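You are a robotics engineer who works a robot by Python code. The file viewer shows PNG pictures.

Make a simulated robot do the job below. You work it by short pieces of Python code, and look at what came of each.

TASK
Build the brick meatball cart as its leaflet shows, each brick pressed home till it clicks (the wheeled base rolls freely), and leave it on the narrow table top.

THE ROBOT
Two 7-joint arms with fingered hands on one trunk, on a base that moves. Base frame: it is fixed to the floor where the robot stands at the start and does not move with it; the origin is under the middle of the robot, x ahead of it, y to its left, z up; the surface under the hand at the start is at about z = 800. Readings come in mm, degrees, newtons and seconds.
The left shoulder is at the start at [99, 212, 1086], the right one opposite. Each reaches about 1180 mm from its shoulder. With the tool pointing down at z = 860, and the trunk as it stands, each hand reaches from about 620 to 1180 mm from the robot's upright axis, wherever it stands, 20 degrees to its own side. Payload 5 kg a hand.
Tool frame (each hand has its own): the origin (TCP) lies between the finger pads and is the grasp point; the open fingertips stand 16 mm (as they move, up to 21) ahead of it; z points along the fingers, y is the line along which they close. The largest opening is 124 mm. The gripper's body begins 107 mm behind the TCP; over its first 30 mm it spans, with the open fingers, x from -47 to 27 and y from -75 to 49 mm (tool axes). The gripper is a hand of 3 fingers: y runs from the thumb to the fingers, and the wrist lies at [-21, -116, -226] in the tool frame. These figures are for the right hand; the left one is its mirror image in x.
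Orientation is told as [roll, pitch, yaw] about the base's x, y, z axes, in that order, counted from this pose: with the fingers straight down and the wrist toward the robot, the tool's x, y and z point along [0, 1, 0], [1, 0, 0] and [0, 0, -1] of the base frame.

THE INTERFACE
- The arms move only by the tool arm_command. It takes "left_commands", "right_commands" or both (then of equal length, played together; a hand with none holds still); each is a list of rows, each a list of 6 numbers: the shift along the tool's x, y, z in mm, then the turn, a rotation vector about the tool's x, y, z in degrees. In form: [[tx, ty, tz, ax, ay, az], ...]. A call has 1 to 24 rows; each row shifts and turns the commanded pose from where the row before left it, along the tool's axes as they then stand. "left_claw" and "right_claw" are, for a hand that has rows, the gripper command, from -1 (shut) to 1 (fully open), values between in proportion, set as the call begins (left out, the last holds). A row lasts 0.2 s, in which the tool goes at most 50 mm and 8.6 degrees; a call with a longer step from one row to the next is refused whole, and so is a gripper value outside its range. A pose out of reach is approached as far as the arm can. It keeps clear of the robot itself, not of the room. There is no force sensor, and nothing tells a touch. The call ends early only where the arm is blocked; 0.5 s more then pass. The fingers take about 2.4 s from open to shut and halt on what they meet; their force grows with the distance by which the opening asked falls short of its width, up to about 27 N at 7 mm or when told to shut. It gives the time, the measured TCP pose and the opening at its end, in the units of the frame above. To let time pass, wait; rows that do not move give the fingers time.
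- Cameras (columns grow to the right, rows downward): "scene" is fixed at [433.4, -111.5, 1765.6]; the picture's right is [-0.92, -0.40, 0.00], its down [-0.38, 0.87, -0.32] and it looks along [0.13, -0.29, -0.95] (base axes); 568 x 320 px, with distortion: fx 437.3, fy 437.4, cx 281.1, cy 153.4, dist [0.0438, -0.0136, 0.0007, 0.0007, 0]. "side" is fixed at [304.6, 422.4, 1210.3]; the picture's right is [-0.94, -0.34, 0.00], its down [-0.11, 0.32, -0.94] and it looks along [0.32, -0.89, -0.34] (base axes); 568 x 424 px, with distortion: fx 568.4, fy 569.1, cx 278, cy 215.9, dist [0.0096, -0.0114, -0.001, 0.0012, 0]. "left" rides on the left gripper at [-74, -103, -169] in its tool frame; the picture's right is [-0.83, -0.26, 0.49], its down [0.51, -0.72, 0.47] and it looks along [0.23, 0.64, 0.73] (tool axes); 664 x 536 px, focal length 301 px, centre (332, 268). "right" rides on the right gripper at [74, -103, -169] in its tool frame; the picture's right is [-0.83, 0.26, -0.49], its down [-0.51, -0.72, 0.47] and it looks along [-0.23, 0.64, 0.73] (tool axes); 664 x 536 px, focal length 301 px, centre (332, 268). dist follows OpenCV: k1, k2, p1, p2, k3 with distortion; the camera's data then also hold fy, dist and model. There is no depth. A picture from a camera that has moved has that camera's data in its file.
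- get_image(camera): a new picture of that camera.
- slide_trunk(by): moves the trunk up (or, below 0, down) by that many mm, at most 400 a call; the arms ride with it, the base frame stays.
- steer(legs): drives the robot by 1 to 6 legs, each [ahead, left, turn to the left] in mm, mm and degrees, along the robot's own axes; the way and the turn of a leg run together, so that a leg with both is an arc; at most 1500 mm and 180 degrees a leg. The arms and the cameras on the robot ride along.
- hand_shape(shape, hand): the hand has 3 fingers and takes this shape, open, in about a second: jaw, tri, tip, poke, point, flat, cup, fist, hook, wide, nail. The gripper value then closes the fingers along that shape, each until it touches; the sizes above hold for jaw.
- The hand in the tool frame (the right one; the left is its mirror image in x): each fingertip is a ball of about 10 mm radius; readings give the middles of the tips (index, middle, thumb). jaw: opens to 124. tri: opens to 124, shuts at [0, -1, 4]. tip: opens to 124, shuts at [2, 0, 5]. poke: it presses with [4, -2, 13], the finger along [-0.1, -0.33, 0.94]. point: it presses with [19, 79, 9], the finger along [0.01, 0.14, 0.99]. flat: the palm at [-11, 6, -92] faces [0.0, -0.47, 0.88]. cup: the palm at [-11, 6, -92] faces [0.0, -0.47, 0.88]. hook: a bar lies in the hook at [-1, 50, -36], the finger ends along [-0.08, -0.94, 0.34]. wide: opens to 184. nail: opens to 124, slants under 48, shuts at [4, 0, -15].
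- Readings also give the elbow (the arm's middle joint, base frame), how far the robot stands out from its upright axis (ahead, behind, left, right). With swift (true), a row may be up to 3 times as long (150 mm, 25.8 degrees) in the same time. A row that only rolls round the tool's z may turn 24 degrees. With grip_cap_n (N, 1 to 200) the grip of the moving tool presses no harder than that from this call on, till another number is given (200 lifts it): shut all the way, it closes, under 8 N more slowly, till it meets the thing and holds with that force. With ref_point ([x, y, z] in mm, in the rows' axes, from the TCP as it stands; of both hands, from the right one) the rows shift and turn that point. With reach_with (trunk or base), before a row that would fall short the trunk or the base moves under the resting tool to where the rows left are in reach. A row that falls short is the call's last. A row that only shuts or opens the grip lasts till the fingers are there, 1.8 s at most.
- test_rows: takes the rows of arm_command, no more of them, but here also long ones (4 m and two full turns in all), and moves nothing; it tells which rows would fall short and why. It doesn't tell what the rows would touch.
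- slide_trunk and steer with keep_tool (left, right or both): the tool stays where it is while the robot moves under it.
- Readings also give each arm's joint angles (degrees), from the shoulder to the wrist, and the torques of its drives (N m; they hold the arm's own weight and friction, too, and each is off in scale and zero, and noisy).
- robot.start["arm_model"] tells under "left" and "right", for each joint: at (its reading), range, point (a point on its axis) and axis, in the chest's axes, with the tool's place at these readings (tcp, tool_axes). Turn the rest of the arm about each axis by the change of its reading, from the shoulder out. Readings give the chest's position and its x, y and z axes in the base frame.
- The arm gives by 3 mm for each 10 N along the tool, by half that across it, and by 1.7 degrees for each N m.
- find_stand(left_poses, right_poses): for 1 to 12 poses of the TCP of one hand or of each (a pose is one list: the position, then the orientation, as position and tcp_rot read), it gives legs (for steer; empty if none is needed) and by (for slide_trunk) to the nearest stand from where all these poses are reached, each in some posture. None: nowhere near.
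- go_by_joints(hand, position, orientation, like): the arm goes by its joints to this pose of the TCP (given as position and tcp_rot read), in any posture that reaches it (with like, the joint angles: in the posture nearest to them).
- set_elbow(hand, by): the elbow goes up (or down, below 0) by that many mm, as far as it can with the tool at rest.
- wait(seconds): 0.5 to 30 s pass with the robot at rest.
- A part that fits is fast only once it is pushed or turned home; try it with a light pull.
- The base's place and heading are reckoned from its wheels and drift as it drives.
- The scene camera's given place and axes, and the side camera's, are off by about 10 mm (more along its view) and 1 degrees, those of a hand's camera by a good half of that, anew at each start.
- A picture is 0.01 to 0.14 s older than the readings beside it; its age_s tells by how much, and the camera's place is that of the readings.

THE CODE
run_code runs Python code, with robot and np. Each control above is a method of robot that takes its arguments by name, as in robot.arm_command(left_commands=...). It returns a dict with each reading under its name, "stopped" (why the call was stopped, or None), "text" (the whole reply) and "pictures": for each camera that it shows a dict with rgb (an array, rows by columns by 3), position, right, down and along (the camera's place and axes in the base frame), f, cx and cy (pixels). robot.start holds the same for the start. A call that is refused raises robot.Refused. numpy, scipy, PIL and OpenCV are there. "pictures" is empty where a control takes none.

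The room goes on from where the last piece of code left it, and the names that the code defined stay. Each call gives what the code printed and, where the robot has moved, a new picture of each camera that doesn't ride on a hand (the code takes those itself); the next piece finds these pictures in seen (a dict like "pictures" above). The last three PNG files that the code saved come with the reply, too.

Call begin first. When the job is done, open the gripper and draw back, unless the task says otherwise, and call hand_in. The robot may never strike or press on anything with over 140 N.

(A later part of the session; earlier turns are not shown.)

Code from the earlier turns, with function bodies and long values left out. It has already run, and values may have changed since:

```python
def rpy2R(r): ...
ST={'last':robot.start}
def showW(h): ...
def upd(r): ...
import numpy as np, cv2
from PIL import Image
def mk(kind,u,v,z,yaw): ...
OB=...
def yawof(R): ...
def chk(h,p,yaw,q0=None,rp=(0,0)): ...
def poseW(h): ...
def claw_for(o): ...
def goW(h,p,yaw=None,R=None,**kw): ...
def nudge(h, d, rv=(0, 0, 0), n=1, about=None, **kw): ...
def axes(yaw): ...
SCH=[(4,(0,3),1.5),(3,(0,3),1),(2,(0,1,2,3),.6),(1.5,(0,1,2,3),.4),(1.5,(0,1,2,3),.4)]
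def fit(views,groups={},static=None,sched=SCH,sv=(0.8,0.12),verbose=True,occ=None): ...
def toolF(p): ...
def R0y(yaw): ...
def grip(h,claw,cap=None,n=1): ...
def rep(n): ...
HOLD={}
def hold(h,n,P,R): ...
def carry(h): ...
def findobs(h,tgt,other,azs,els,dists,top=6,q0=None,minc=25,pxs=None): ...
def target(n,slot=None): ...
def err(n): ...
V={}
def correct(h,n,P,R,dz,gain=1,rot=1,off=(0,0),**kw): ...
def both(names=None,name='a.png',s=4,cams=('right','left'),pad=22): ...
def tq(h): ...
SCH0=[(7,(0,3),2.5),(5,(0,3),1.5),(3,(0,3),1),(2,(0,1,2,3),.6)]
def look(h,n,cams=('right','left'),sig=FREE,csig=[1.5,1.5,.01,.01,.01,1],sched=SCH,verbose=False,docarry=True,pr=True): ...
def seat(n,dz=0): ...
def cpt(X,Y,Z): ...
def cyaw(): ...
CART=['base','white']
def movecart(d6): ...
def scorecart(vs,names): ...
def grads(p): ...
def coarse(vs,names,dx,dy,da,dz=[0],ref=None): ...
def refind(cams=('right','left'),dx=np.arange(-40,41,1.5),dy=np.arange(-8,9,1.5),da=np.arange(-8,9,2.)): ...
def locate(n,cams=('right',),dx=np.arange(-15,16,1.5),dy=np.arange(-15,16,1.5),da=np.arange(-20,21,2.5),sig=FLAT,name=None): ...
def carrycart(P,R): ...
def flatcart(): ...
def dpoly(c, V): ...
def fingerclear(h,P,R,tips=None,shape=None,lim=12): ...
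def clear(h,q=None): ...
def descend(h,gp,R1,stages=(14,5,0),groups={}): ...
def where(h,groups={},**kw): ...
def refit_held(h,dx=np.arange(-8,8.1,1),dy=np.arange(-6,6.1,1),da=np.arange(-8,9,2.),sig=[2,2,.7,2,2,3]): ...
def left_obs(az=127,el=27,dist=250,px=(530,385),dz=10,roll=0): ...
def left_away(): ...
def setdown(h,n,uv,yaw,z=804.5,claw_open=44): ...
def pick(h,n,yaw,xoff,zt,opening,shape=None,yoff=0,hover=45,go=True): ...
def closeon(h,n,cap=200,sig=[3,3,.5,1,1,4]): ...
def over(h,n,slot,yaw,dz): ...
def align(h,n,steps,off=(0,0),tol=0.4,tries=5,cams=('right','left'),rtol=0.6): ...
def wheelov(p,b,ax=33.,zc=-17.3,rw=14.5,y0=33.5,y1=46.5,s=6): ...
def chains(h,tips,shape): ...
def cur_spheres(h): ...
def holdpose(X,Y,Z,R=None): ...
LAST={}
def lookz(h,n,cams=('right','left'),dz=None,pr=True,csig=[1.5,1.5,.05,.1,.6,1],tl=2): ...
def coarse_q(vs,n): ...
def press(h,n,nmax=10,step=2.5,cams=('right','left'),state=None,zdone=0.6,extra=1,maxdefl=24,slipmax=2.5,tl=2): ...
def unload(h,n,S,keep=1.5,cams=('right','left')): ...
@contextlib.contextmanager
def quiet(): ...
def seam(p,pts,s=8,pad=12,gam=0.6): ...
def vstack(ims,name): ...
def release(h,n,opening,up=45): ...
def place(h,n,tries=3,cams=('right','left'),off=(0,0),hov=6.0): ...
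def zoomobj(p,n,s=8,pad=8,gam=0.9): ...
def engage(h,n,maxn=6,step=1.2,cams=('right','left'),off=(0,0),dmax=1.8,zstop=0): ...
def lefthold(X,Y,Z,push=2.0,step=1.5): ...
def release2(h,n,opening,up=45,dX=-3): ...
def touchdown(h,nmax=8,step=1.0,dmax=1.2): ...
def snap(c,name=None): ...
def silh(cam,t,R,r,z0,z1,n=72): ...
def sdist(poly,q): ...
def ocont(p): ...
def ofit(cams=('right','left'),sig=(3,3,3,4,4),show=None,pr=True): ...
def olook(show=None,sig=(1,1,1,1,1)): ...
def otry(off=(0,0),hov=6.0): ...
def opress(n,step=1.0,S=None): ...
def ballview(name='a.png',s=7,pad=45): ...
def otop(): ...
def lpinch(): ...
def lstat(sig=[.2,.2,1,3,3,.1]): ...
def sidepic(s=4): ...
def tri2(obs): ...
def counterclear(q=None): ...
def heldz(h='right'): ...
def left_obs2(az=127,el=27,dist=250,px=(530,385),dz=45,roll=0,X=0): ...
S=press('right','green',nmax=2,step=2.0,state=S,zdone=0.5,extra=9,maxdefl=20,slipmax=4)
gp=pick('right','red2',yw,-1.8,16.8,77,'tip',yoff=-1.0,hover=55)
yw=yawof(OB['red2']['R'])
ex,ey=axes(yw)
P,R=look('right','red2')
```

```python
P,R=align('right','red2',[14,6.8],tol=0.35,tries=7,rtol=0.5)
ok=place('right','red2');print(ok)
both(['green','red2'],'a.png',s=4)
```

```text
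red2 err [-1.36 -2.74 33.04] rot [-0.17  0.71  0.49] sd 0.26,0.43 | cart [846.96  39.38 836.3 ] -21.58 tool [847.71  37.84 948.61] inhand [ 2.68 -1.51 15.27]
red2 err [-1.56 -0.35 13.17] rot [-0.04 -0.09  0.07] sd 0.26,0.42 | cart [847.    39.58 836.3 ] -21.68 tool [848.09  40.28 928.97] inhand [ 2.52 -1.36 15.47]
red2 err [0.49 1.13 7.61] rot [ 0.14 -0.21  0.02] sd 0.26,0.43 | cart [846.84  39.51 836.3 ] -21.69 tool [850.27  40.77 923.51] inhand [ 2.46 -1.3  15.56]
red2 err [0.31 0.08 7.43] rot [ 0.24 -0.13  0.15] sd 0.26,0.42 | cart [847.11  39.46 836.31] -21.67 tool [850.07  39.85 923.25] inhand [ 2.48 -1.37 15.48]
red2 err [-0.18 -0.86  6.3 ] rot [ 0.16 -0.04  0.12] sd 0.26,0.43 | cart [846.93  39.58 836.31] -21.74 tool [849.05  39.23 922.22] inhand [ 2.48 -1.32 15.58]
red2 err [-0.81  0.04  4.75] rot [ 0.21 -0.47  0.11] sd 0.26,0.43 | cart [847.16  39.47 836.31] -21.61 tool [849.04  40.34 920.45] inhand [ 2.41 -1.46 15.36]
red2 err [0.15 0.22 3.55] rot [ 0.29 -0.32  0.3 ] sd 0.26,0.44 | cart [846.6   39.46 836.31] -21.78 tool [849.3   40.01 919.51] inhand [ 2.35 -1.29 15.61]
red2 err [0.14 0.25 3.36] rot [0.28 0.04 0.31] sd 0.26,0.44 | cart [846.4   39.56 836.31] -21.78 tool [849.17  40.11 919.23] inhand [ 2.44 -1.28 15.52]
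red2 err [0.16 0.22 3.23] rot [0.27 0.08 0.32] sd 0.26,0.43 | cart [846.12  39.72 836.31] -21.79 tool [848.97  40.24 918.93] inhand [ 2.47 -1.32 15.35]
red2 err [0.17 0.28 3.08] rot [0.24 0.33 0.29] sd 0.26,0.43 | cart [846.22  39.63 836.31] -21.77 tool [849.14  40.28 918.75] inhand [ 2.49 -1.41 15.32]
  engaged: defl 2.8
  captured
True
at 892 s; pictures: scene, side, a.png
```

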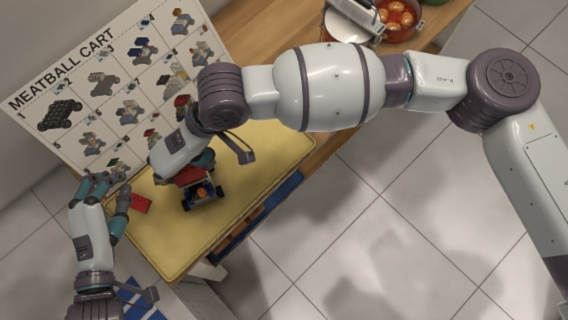

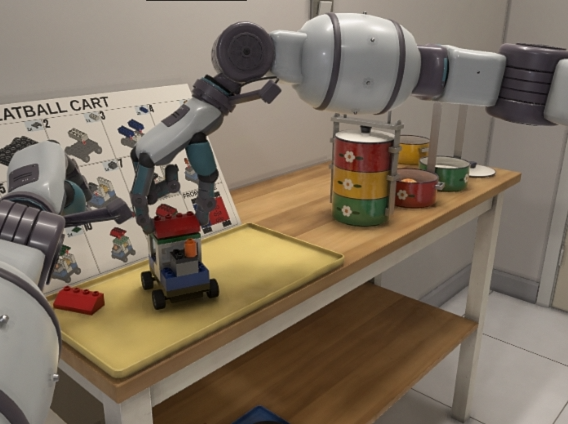

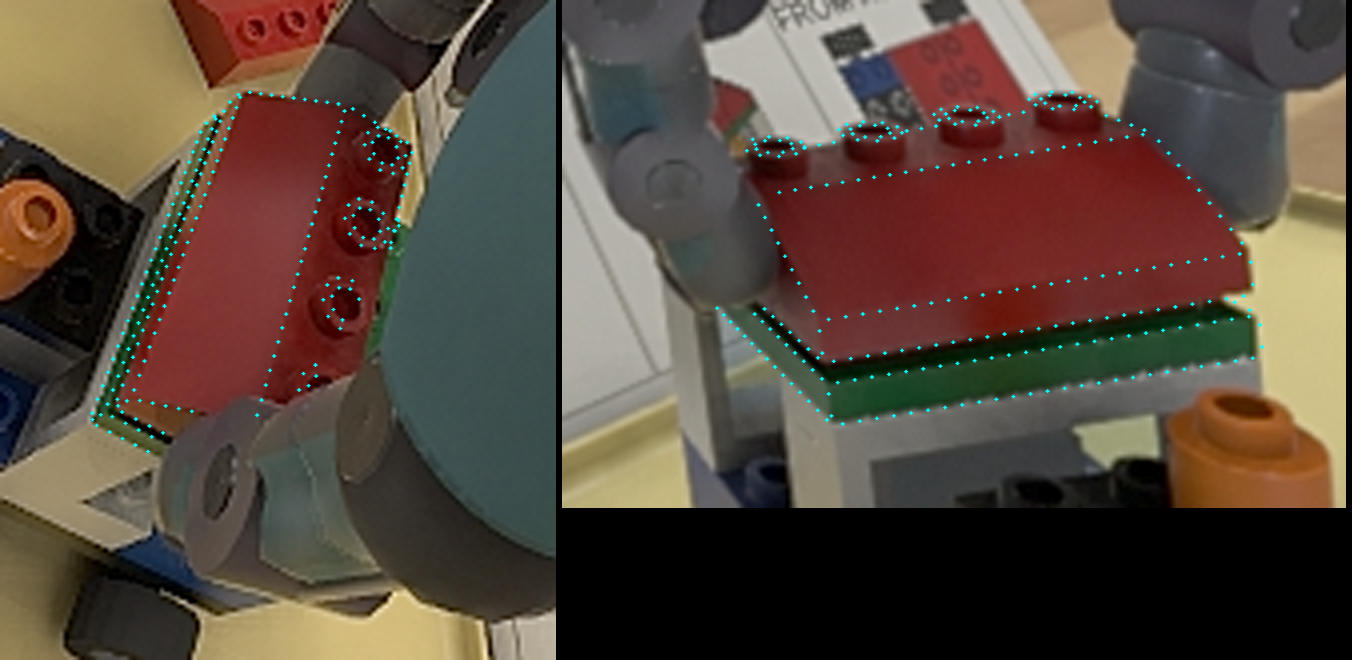

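```python
LAST['red2']=(err('red2')[0],np.zeros(3))
S=press('right','red2',nmax=9,step=2.0,zdone=0.3,extra=1,maxdefl=14.5,slipmax=2.8)
both(['green','red2'],'a.png',s=4)
```

```text
red2 z 3.14 xy [0.02 0.04] rot [0.11 0.41 0.08] sd 0.12 | cart [845.71  39.82 836.33] -21.76 tilt [0.01 0.04] tool [848.62  40.44 918.37] [ 2.63 -1.64 14.87]
     defl 1.8 dtq -4.7 [[0.3, 36.0, 4.5], [0.3, -41.0, 4.0]]
red2 z 2.96 xy [0.01 0.05] rot [0.04 0.65 0.06] sd 0.12 | cart [846.19  39.81 836.33] -21.75 tilt [0.02 0.05] tool [849.05  40.36 918.05] [ 2.62 -1.55 14.71]
     defl 3.5 dtq -7.6 [[0.3, 36.0, 4.5], [0.3, -41.0, 4.0]]
red2 z 2.93 xy [0.02 0.05] rot [0.09 0.55 0.05] sd 0.12 | cart [846.53  39.65 836.34] -21.73 tilt [0.02 0.06] tool [849.32  40.12 917.96] [ 2.57 -1.46 14.64]
     defl 5.4 dtq -10.0 [[0.3, 36.0, 4.5], [0.3, -41.0, 4.0]]
red2 z 2.83 xy [0.01 0.06] rot [0.15 0.64 0.03] sd 0.12 | cart [846.08  39.84 836.34] -21.73 tilt [0.02 0.07] tool [848.91  40.35 917.65] [ 2.6  -1.52 14.43]
     defl 7.1 dtq -13.4 [[0.3, 36.0, 4.5], [-0.7, -41.2, 3.0]]
red2 z 2.77 xy [0.02 0.06] rot [0.23 0.69 0.04] sd 0.12 | cart [846.03  39.86 836.35] -21.76 tilt [0.02 0.07] tool [848.88  40.39 917.38] [ 2.6  -1.54 14.2 ]
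     defl 8.8 dtq -16.6 [[0.3, 36.0, 4.5], [-0.7, -41.2, 3.0]]
red2 z 0.53 xy [-0.01  0.05] rot [0.72 1.15 0.04] sd 0.12 | cart [846.41  39.6  836.35] -21.76 tilt [0.02 0.09] tool [849.46  40.49 915.07] [ 2.65 -1.96 14.13]
     defl 8.5 dtq -14.7 [[0.3, 36.0, 4.5], [-0.7, -41.2, 3.0]]
red2 z 0.24 xy [-0.01  0.04] rot [0.62 0.44 0.04] sd 0.12 | cart [846.09  39.68 836.36] -21.69 tilt [0.02 0.1 ] tool [848.88  40.52 914.73] [ 2.45 -1.84 14.08]
     defl 10.2 dtq -19.0 [[0.3, 36.0, 4.5], [-0.7, -41.2, 3.0]]
red2 z 0.22 xy [-0.02  0.04] rot [0.46 0.41 0.07] sd 0.12 | cart [845.82  39.83 836.37] -21.69 tilt [0.02 0.11] tool [848.63  40.77 914.5 ] [ 2.45 -1.93 13.86]
     defl 11.9 dtq -19.7 [[0.2, 35.8, 3.8], [-0.7, -41.2, 3.0]]
at 896 s; pictures: scene, side, a.png
```

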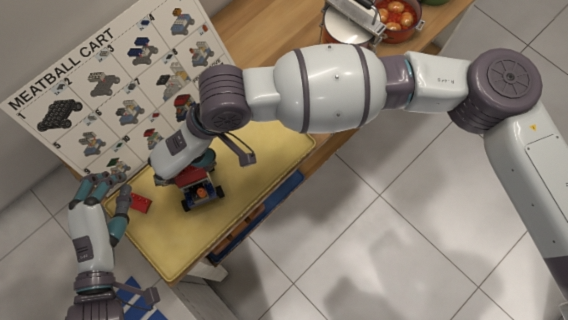

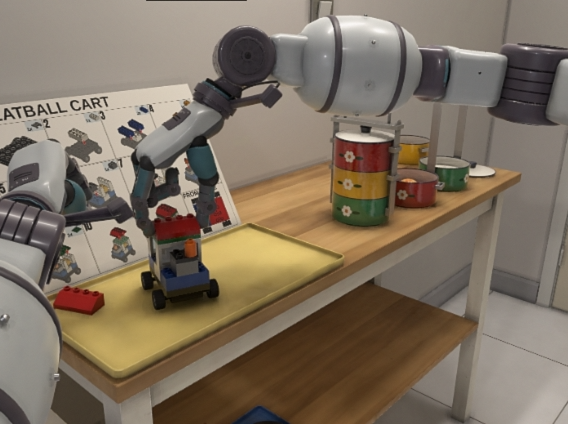

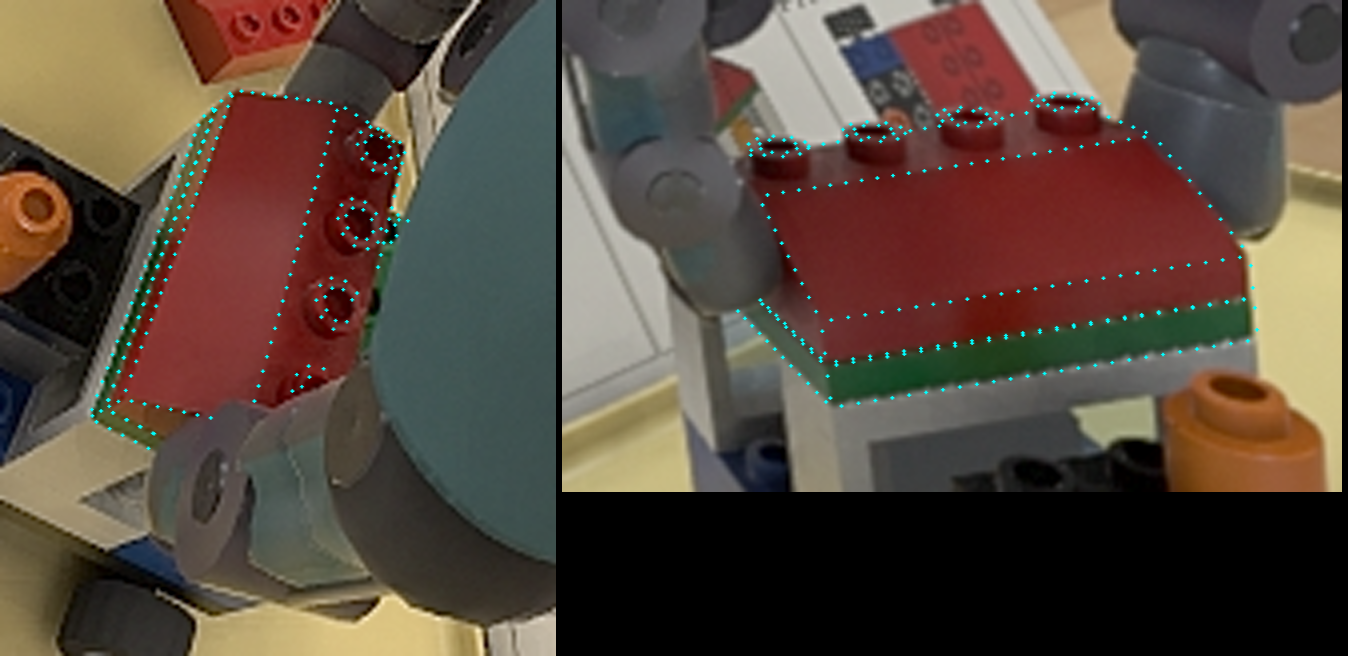

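```python
S=press('right','red2',nmax=1,step=2.0,state=S,zdone=0.3,extra=9,maxdefl=16,slipmax=3)
S['pre']=2.8
unload('right','red2',S)
release('right','red2',80,up=50)
Image.fromarray(seam(V['left'],[(-16,32,57.6),(48,32,57.6),(-16,-32,57.6),(16,-32,86)],s=8,pad=15)).save('b.png')
both(CART,'a.png',s=3)
```

```text
red2 z 0.16 xy [-0.02  0.05] rot [0.05 0.46 0.04] sd 0.12 | cart [846.18  39.49 836.38] -21.69 tilt [0.03 0.13] tool [848.92  40.25 914.32] [ 2.4  -1.72 13.73]
     defl 13.7 dtq -24.4 [[0.2, 35.8, 3.8], [-0.7, -41.2, 3.0]]
red2 z 0.06 xy [-0.01  0.04] rot [-0.05  0.54  0.06] sd 0.12 | cart [847.23  39.24 836.38] -21.74 tilt [0.03 0.14] tool [850.25  40.27 915.11] [ 2.47 -2.02 14.64]
 grip 77.1 [[-0.5, 48.1, 4.5], [-13.8, -4.5, -57.5], [0.6, -51.8, 3.3]]
red2 err [0.11 0.21 0.03] rot [0.25 0.82 0.52] sd 0.25,0.44 | cart [847.74  38.91 836.3 ] -21.65 tool [850.24  40.3  962.27]
at 901 s; pictures: scene, side, b.png, a.png
```

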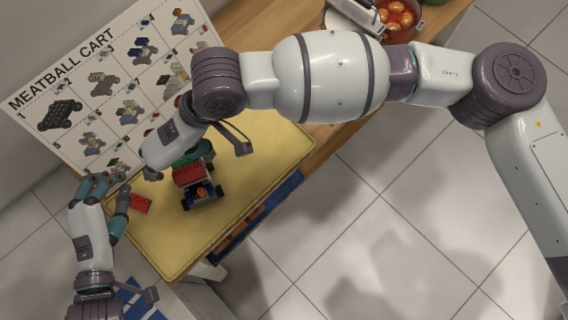

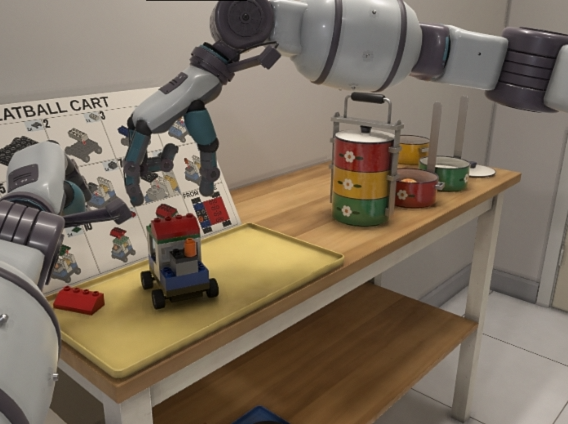

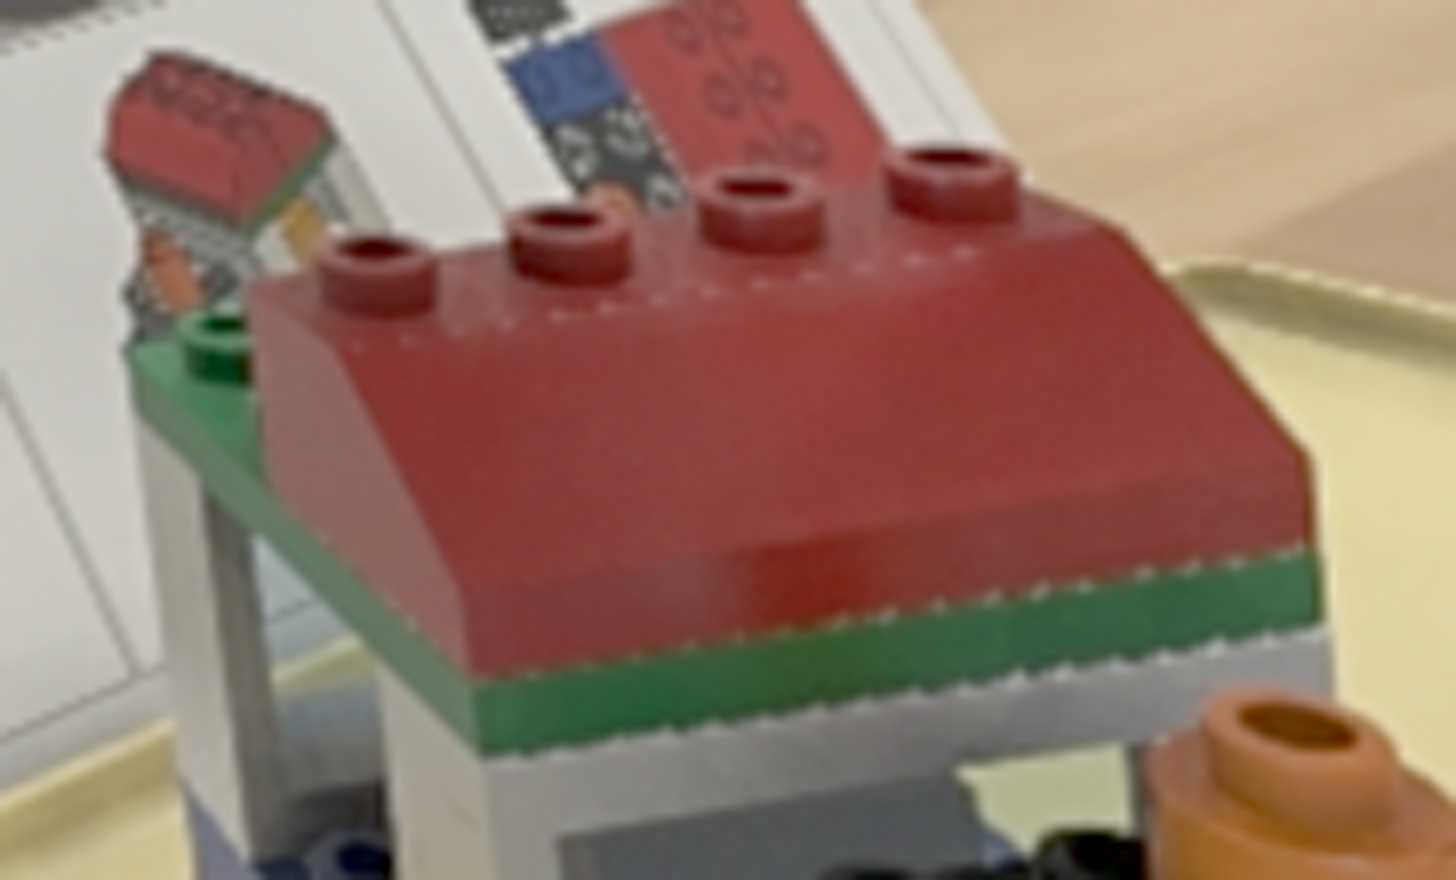

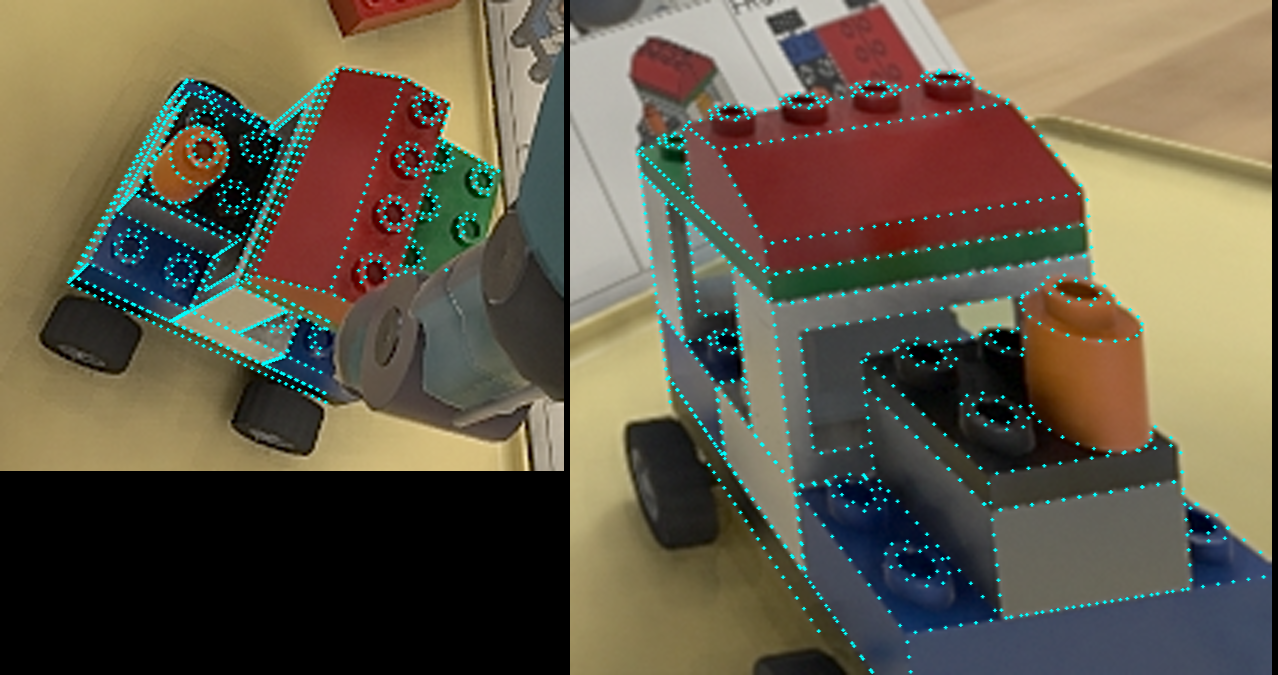

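```python
goW('right',[840,-20,985],45);goW('right',[810,-130,985],10);print(clear('right'));showW('right')
q=ST['last']['left_joint angles']
for p_,y in [([917,164,900],10),([917,164,830],24.5),([885,150,822],24.5),([800,155,850],-40),([780,150,822],-108)]:
    q=chk('left',p_,y,q0=q);print('   counter',counterclear(q))
```

```text
[160. 299.]
right t 903.9 W [ 809.29 -131.24  986.4 ] [ 0.1 -0.2 10.3] open 77.1 q [141, 47, -94, 105, 72, -69, 53] elb [ 437. -535. 1182.]
left [917, 164, 900] 10 [119.  37. -75.  89.  52. -81.  60.] err 0.0 margin 34 elb [ 494.  477. 1051.] [471. 164.]
   counter 269
left [917, 164, 830] 24.5 [119.  35. -83.  88.  48. -84.  78.] err 0.0 margin 31 elb [ 503.  461. 1043.] [430. 119.]
   counter 261
left [885, 150, 822] 24.5 [119.  37. -86.  93.  48. -85.  82.] err 0.0 margin 30 elb [ 498.  470. 1046.] [418. 115.]
   counter 263
left [800, 155, 850] -40 [112.  50. -73. 103.  75. -61.  12.] err 0.0 margin 41 elb [ 418.  561. 1021.] [550. 162.]
   counter 239
left [780, 150, 822] -108 [111.  40. -71.  82. 112. -84. -69.] err 0.0 margin 31 elb [ 470.  499. 1001.] [546. 136.]
   counter 219
at 904 s; pictures: scene, side
```

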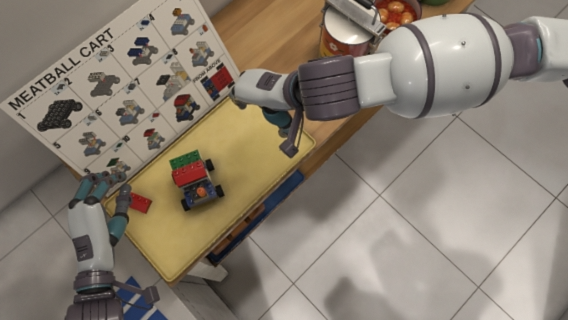

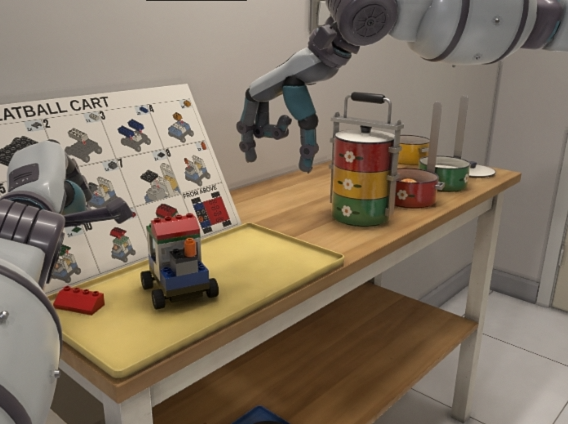

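```python
goW('left',[890,175,975],R=rpy2R([-16,-22,0]));print(counterclear())
goW('left',[900,165,950],15);print(counterclear());showW('left')
upd(robot.hand_shape(shape='tip',hand='left'))
yw=yawof(OB['red1']['R'])
gp=pick('left','red1',yw,-8,26.3,74,'tip',yoff=0,hover=50);print(counterclear())
both(['red1'],'a.png',cams=('left',),s=5,pad=50)
```

```text
192
240
left t 906.7 W [901.08 165.73 948.7 ] [ 0.4  0.1 15.2] open 4.7 q [114, 35, -62, 91, 46, -94, 60] elb [ 497.  460. 1021.]
 grip 74.4 [[-0.6, 46.7, 5.0], [13.0, -4.0, -57.1], [-0.7, -48.1, 5.4]]
left t 911.3 W [920.33 157.12 869.7 ] [-0.1 -0.1 24.7] open 74.3 q [110, 32, -65, 87, 39, -94, 69] elb [504. 433. 989.]
 coarse red1 [0. 0. 0. 0.] 1155.0 835.0
 fit {'red1': ['182:0.20']}
   red1 d [ 0.33  0.28 -0.   -0.    0.    0.04] sd [0.27 0.27 0.01 0.01 0.01 0.28]
   dv [[0.44, -0.9, -0.81, -0.02, -0.02, -0.03]]
  red1 [917.03 164.6  804.46] yaw 24.51 tilt [-0.  0.]
  clear: thumb0:red1 5.4,floor 9.9 | index0:red1 5.0,rim 0.3,floor 11.3 | index1:rim 10.0 | middle0:floor 73.4
205
at 911 s; pictures: scene, side, a.png
```

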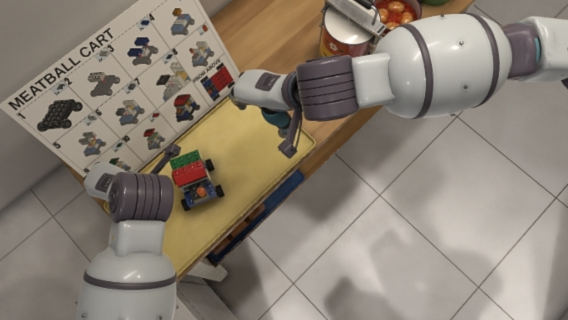

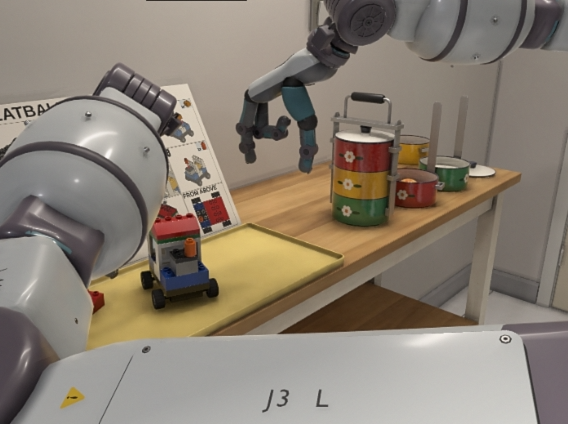

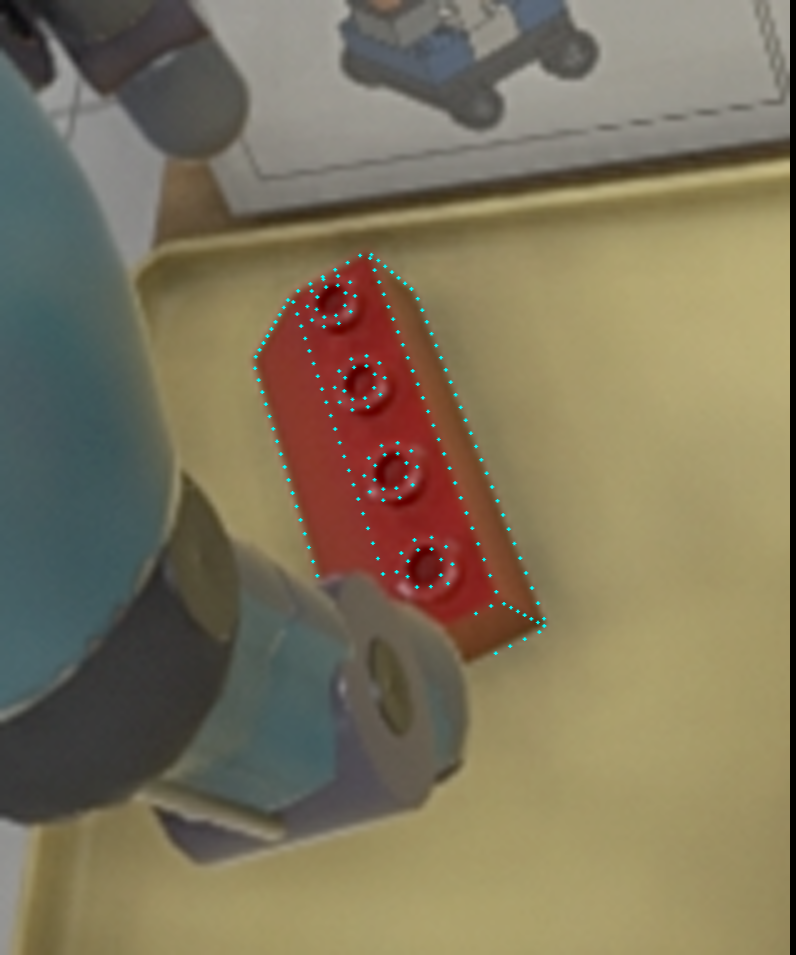

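```python
yw=yawof(OB['red1']['R']);ex,ey=axes(yw)
gp=OB['red1']['t']+ex*(-6)+[0,0,27.3]
P,R=descend('left',gp,R0y(yw),stages=(18,6,0))
grip('left',claw_for(58),3,3)
P,R,p=where('left');hold('left','red1',P,R);P,R=refit_held('left',dx=np.arange(-3,3.1,1),dy=np.arange(-3,3.1,1),sig=[2,2,.1,.3,.3,3])
c=OB['red1']['t'].copy()
nudge('left',[882-c[0],160-c[1],0],rv=(0,0,-14),n=12,about=c)
grip('left',claw_for(78),200,2);carry('left');HOLD.pop('left');o=OB['red1'];OB['red1']=mk(o['kind'],o['t'][0],o['t'][1],804.46,yawof(o['R']))
nudge('left',[0,0,30],n=3)
locate('red1',cams=('left',),dx=np.arange(-6,6.1,1),dy=np.arange(-6,6.1,1),da=np.arange(-14,15,2.));print(counterclear())
both(['red1'],'a.png',cams=('left',),s=5,pad=50)
```

```text
at [920.33 158.77 831.69] [ 0.03 -0.06 24.69] want [919.52 159.14 831.76] 
 grip 55.9 [[-0.2, 37.1, 5.8], [11.4, -4.4, -60.8], [-0.4, -39.9, 3.5]]
 coarse red1 [-1.  0.  0.  0.] 963.0 344.0
 fit {'red1': ['152:0.17']}
   p d [-0.41 -0.2  -0.01  0.03  0.07 -0.21] sd [0.28 0.29 0.1  0.25 0.27 0.26]
   dv [[0.57, -0.8, -0.5, -0.06, -0.06, -0.01]]
  red1 [915.65 163.76 804.08] yaw 24.3 tilt [-0.09  0.11]
  inhand [ 6.58 -1.97 27.57]
 grip 79.5 [[0.4, 48.4, 5.6], [13.4, -3.9, -57.0], [0.4, -49.5, 4.3]]
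 coarse red1 [3. 2. 0. 0.] 1209.0 339.0
 fit {'red1': ['190:0.24']}
   red1 d [-0.44  0.19 -0.   -0.    0.    0.22] sd [0.24 0.22 0.01 0.01 0.01 0.26]
   dv [[0.09, 1.3, -1.48, 0.02, -0.33, -0.12]]
  red1 [884.27 164.6  804.46] yaw 10.18 tilt [-0.  0.]
198
at 921 s; pictures: scene, side, a.png
```

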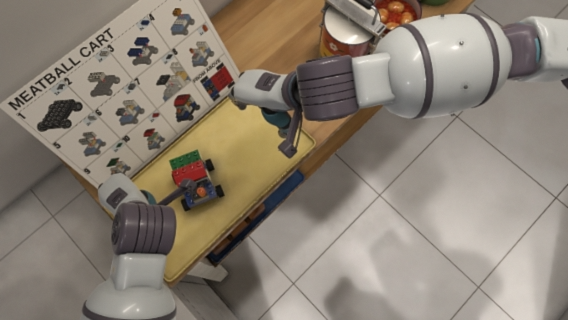

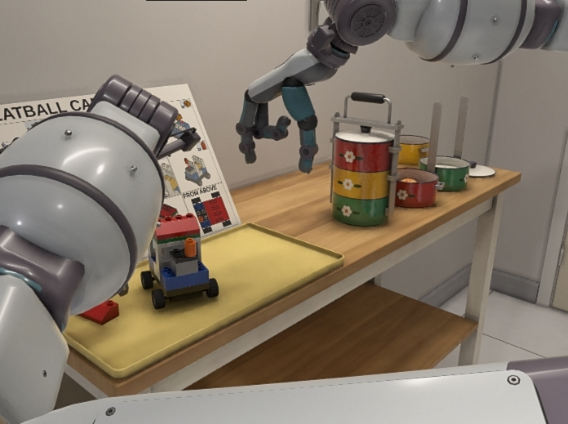

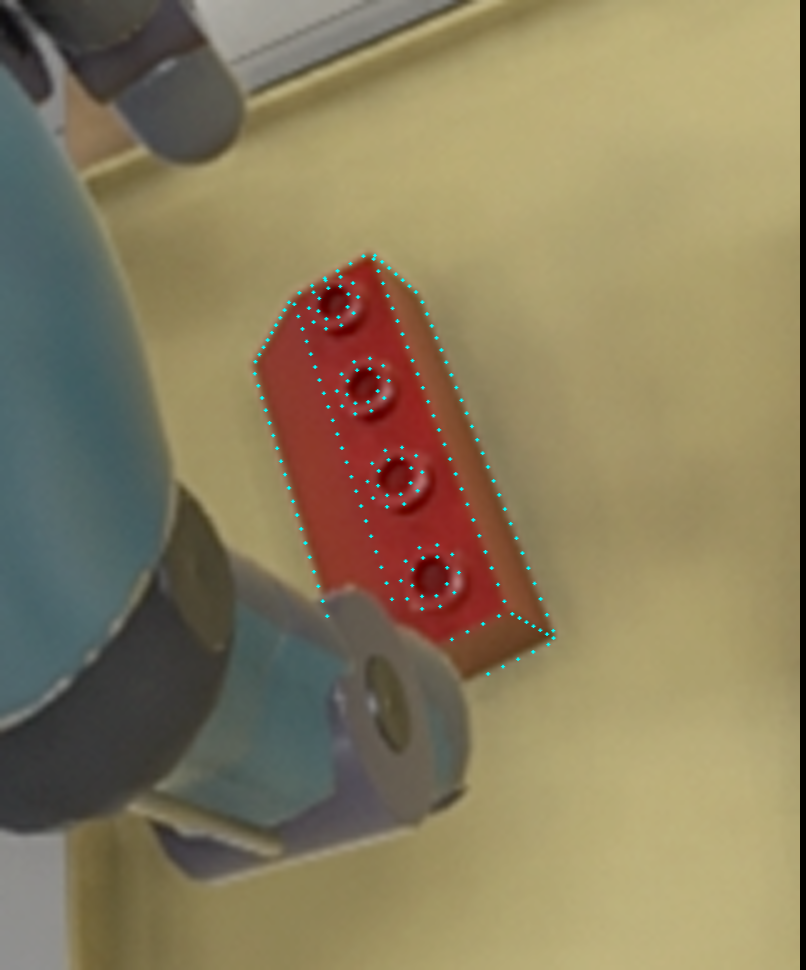

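```python
yw=yawof(OB['red1']['R']);ex,ey=axes(yw)
gp=OB['red1']['t']+ex*(-3)+[0,0,17.5];fingerclear('left',gp,R0y(yw))
P,R=descend('left',gp,R0y(yw),stages=(20,6,0))
closeon('left','red1',cap=14)
nudge('left',[0,0,20],n=3);nudge('left',[0,0,50],n=4)
goW('left',[830,170,892],-45);print(counterclear())
goW('left',[785,160,892],-100);print(counterclear())
setdown('left','red1',(780,152),-105,claw_open=78);print(counterclear())
both(['red1'],'a.png',cams=('left',),s=5,pad=50)
```

```text
clear: thumb0:red1 6.7,floor 2.2 | index0:red1 6.6,floor 1.9 | index1:red1 10.8 | middle0:floor 64.5
 at [884.35 161.51 822.23] [-0.18  0.43 10.25] want [884.8  161.65 821.96] 
 grip 58.2 [[-0.9, 39.0, 4.5], [12.1, -4.5, -66.6], [-0.3, -41.0, 4.4]]
 grip 57.2 [[0.5, 37.9, 5.9], [12.4, -2.6, -69.8], [-0.1, -40.3, 4.6]]
 coarse red1 [ 0. -4.  0.  0.] 1036.0 216.0
 fit {'red1': ['189:0.16']}
   p d [-0.41 -0.67 -0.29  0.08  0.07 -0.17] sd [0.38 0.29 0.44 0.37 0.45 0.23]
   dv [[-0.46, -0.99, -0.54, -0.08, -0.11, -0.12]]
  red1 [884.43 160.1  804.33] yaw 10.06 tilt [0.13 0.12]
  inhand [-1.32 -0.57 16.97]
204
195
left t 932.8 W [782.2  151.01 892.6 ] [  -0.1    0.4 -104.5] open 56.1 q [108, 38, -56, 83, 105, -93, -60] elb [479. 481. 979.]
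 coarse red1 [0. 0. 0. 0.] 1165.0 960.0
 fit {'red1': ['188:0.19']}
   p d [ 0.08 -0.38 -0.37 -0.22 -0.44 -0.1 ] sd [0.37 0.74 0.59 0.52 0.47 0.27]
   dv [[-0.24, 0.13, 0.35, -0.0, 0.02, -0.02]]
  red1 [781.1  151.84 874.15] yaw -104.87 tilt [-0.22 -0.6 ]
  inhand [-0.9  -0.21 17.73]
  clear: thumb0:floor 1.4 | thumb3:red1 4.8 | index0:floor 1.1 | middle0:red1 -3.2,floor 77.8 | middle1:red1 -9.2 | middle2:red1 -14.6 | middle3:red1 -4.4
Traceback (most recent call last):
  File "code57", line 13, in setdown
    rel(h,P,R,Pt+[0,0,10],Rt,step=15);P,R=refit_held(h,dx=[0],dy=[0],da=[0])
                                          ~~~~~~~~~~^^^^^^^^^^^^^^^^^^^^^^^^
  File "code56", line 8, in refit_held
    n,t,Rr_=HOLD[h];carry(h);P,R,p=where(h);OB[n]=dict(kind=OB[n]['kind'],t=P+R@t,R=R@Rr_)
                                   ~~~~~^^^
  File "code56", line 4, in where
    fit([p],{},static=[k for k in OB if k not in mv],sched=SCH0+SCH[-2:],verbose=False)
    ~~~^^^^^^^^^^^^^^^^^^^^^^^^^^^^^^^^^^^^^^^^^^^^^^^^^^^^^^^^^^^^^^^^^^^^^^^^^^^^^^^^
  File "code34", line 55, in fit
    wts=np.concatenate([M['w'] for _,_,M in Ms])*0.25
        ~~~~~~~~~~~~~~^^^^^^^^^^^^^^^^^^^^^^^^^^
ValueError: need at least one array to concatenate
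at 934 s; pictures: scene, side
```

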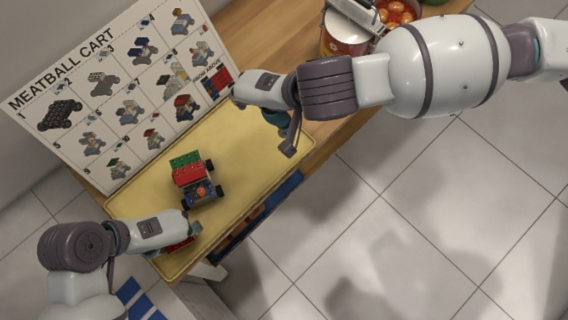

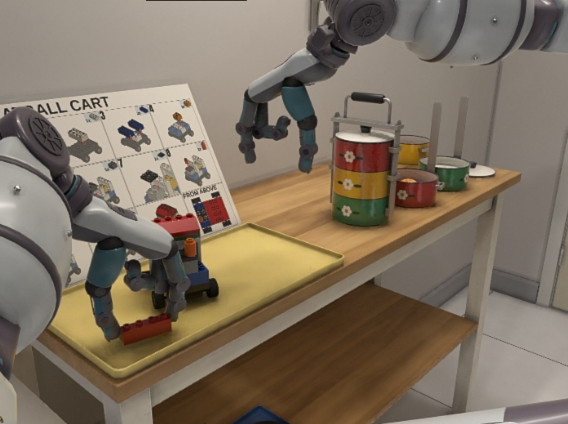

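```python
P,R=poseW('left');print(P)
nudge('left',[0,0,(804.46+17.2-0.6)-P[2]],n=5);showW('left')
carry('left');grip('left',claw_for(78),200,2);HOLD.pop('left');o=OB['red1'];OB['red1']=mk(o['kind'],o['t'][0],o['t'][1],804.46,yawof(o['R']))
nudge('left',[0,0,90],n=5)
goW('left',[790,290,980],R=rpy2R([-10,-15,-60]));print(counterclear())
upd(robot.hand_shape(shape='jaw',hand='left'))
goW('left',[820,470,1030],R=rpy2R([-33,-44,-9]),claw=-0.9);showW('left');print(counterclear())
goW('right',[790,0,985],45);goW('right',[780,120,975],72)
yw=yawof(OB['red1']['R'])+180;print(yw)
gp=pick('right','red1',yw,3.0,16.8,78,'tip',yoff=0,hover=65)
both(['red1'],'a.png',cams=('right',),s=5,pad=50)
```

```text
[782.74 149.72 832.  ]
left t 935.4 W [782.8  150.62 822.6 ] [   0.     0.  -104.9] open 56.2 q [103, 38, -57, 82, 103, -89, -64] elb [465. 487. 950.]
 grip 79.5 [[-0.7, 48.4, 5.4], [12.3, -4.7, -56.5], [-0.1, -49.7, 4.1]]
211
left t 943.6 W [ 818.09  470.27 1030.5 ] [-32.9 -43.9  -9. ] open 9.7 q [72, 75, -24, 92, 138, -31, -34] elb [204. 671. 988.]
245
74.83370733695585
 grip 76.0 [[-0.8, 48.1, 4.8], [-13.8, -4.5, -57.5], [0.6, -51.8, 3.3]]
right t 949.5 W [779.39 152.54 876.  ] [-0.3  0.2 75.1] open 76.0 q [126, 22, -88, 87, 96, -56, -11] elb [ 554. -352. 1085.]
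 coarse red1 [ 2. -1.  0.  0.] 1245.0 622.0
 fit {'red1': ['210:0.18']}
   red1 d [-0.51 -0.21 -0.   -0.    0.   -0.19] sd [0.19 0.19 0.01 0.01 0.01 0.25]
   dv [[-0.32, -1.14, -2.14, -0.04, 0.02, -0.01]]
  red1 [779.99 149.17 804.46] yaw -105.36 tilt [-0.  0.]
  clear: thumb0:red1 6.1,floor 2.3 | thumb1:red1 11.6 | index0:red1 6.3,floor 2.0 | index1:red1 10.5,rim 11.0 | middle0:floor 64.3
at 949 s; pictures: scene, side, a.png
```

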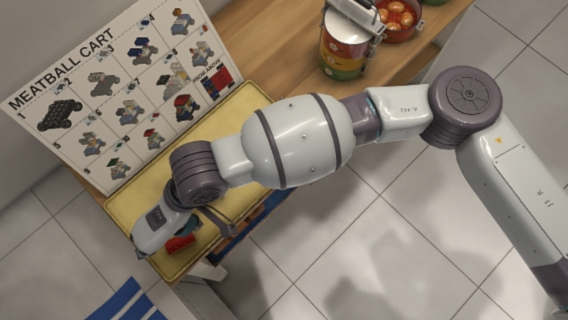

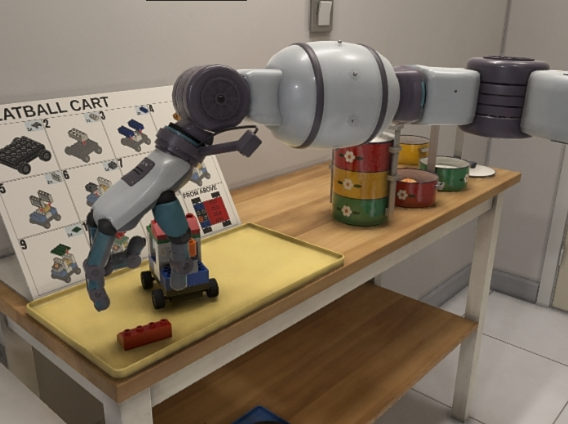

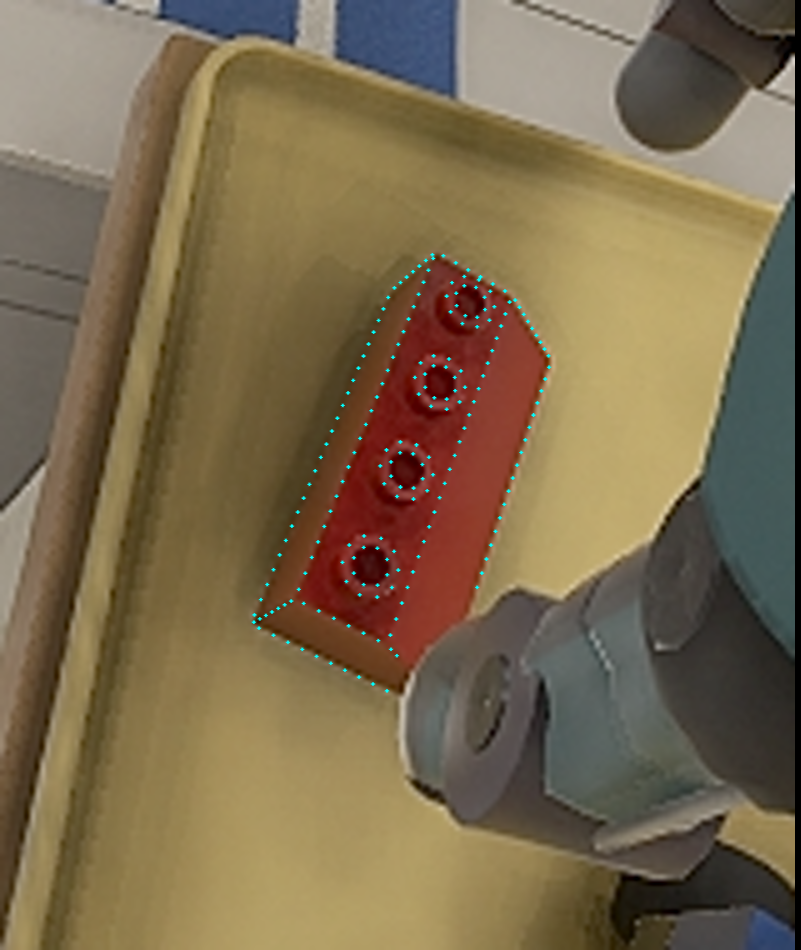

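```python
def where(h,groups={},**kw):
    p=snap(h);mv=[n for g in groups.values() for n in g[0]]+([HOLD[h][0]] if h in HOLD else [])
    try:fit([p],{},static=[k for k in OB if k not in mv],sched=SCH0+SCH[-2:],verbose=False)
    except ValueError:p['dv']=np.zeros(6)
    if groups:fit([p],groups,verbose=True,**kw)
    P,R=toolF(p);V[h]=p;return P,R,p
yw=yawof(OB['red1']['R'])+180
P,R=descend('right',gp,R0y(yw),stages=(22,7,0));print(R.T@(OB['red1']['t']-P))
closeon('right','red1')
nudge('right',[0,0,20],n=4);nudge('right',[0,0,135],n=6)
refit_held('right',dx=[-1,0,1],dy=[-1,0,1],da=[0]);print(ST['last']['right_fingertips'])
over('right','red1','redR',cyaw(),45)
left_obs2(az=122,el=30,dz=62,X=12)
P,R=look('right','red1')
both(['green','red2','red1','win1','win2'],'a.png',s=4)
```

```text
at [776.18 149.49 821.04] [ 0.13  0.08 74.7 ] want [777.09 149.95 821.26] [138. 120.]
[-3.79  0.72 16.57]
 grip 58.4 [[0.1, 37.3, 4.7], [-13.3, -4.4, -65.7], [-0.6, -41.1, 3.2]]
 grip 55.0 [[-0.1, 37.6, 4.6], [-12.9, -3.1, -71.4], [-0.8, -39.6, 2.9]]
 coarse red1 [2. 0. 0. 0.] 1101.0 367.0
 fit {'red1': ['185:0.14']}
   p d [ 0.05 -0.15 -0.16 -0.27  0.02 -0.06] sd [0.36 0.37 0.44 0.43 0.37 0.26]
   dv [[-0.16, -0.69, -1.26, -0.09, -0.01, 0.02]]
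  red1 [780.03 147.15 803.91] yaw -105.47 tilt [-0.28 -0.02]
  inhand [-3.93 -1.47 17.21]
 coarse red1 [0. 0. 0. 0.] 1264.0 1145.0
 fit {'red1': ['184:0.10']}
   p d [ 0.27  0.18 -0.27 -0.   -0.28 -0.06] sd [0.4  0.43 0.56 0.48 0.38 0.25]
   dv [[0.39, -0.48, -1.26, -0.09, -0.08, -0.04]]
  red1 [780.13 147.66 960.14] yaw -105.47 tilt [-0.35 -0.35]
  inhand [-4.19 -1.21 17.59]
[[-0.1, 37.6, 4.6], [-12.9, -3.1, -71.4], [-0.8, -39.6, 2.9]]
right t 959.4 W [874.31  28.65 963.6 ] [-0.1  0.1 68.5] open 54.5 q [129, 27, -81, 76, 102, -66, -21] elb [ 541. -392. 1107.]
[117. 218.]
left t 964.2 W [924.98 141.39 962.8 ] [-30.2 -42.2 -16.1] open 7.9 q [99, 51, -59, 95, 82, -16, 14] elb [390. 567. 957.]
counter 173 pair 50.0
red1 err [ 0.76 -2.47 44.24] rot [ 0.03 -0.12  0.2 ] sd 0.58,0.58 | cart [848.06  40.74 836.3 ] -21.58 tool [873.94  28.92 962.46] inhand [-4.38 -0.96 17.92]
at 964 s; pictures: scene, side, a.png
```

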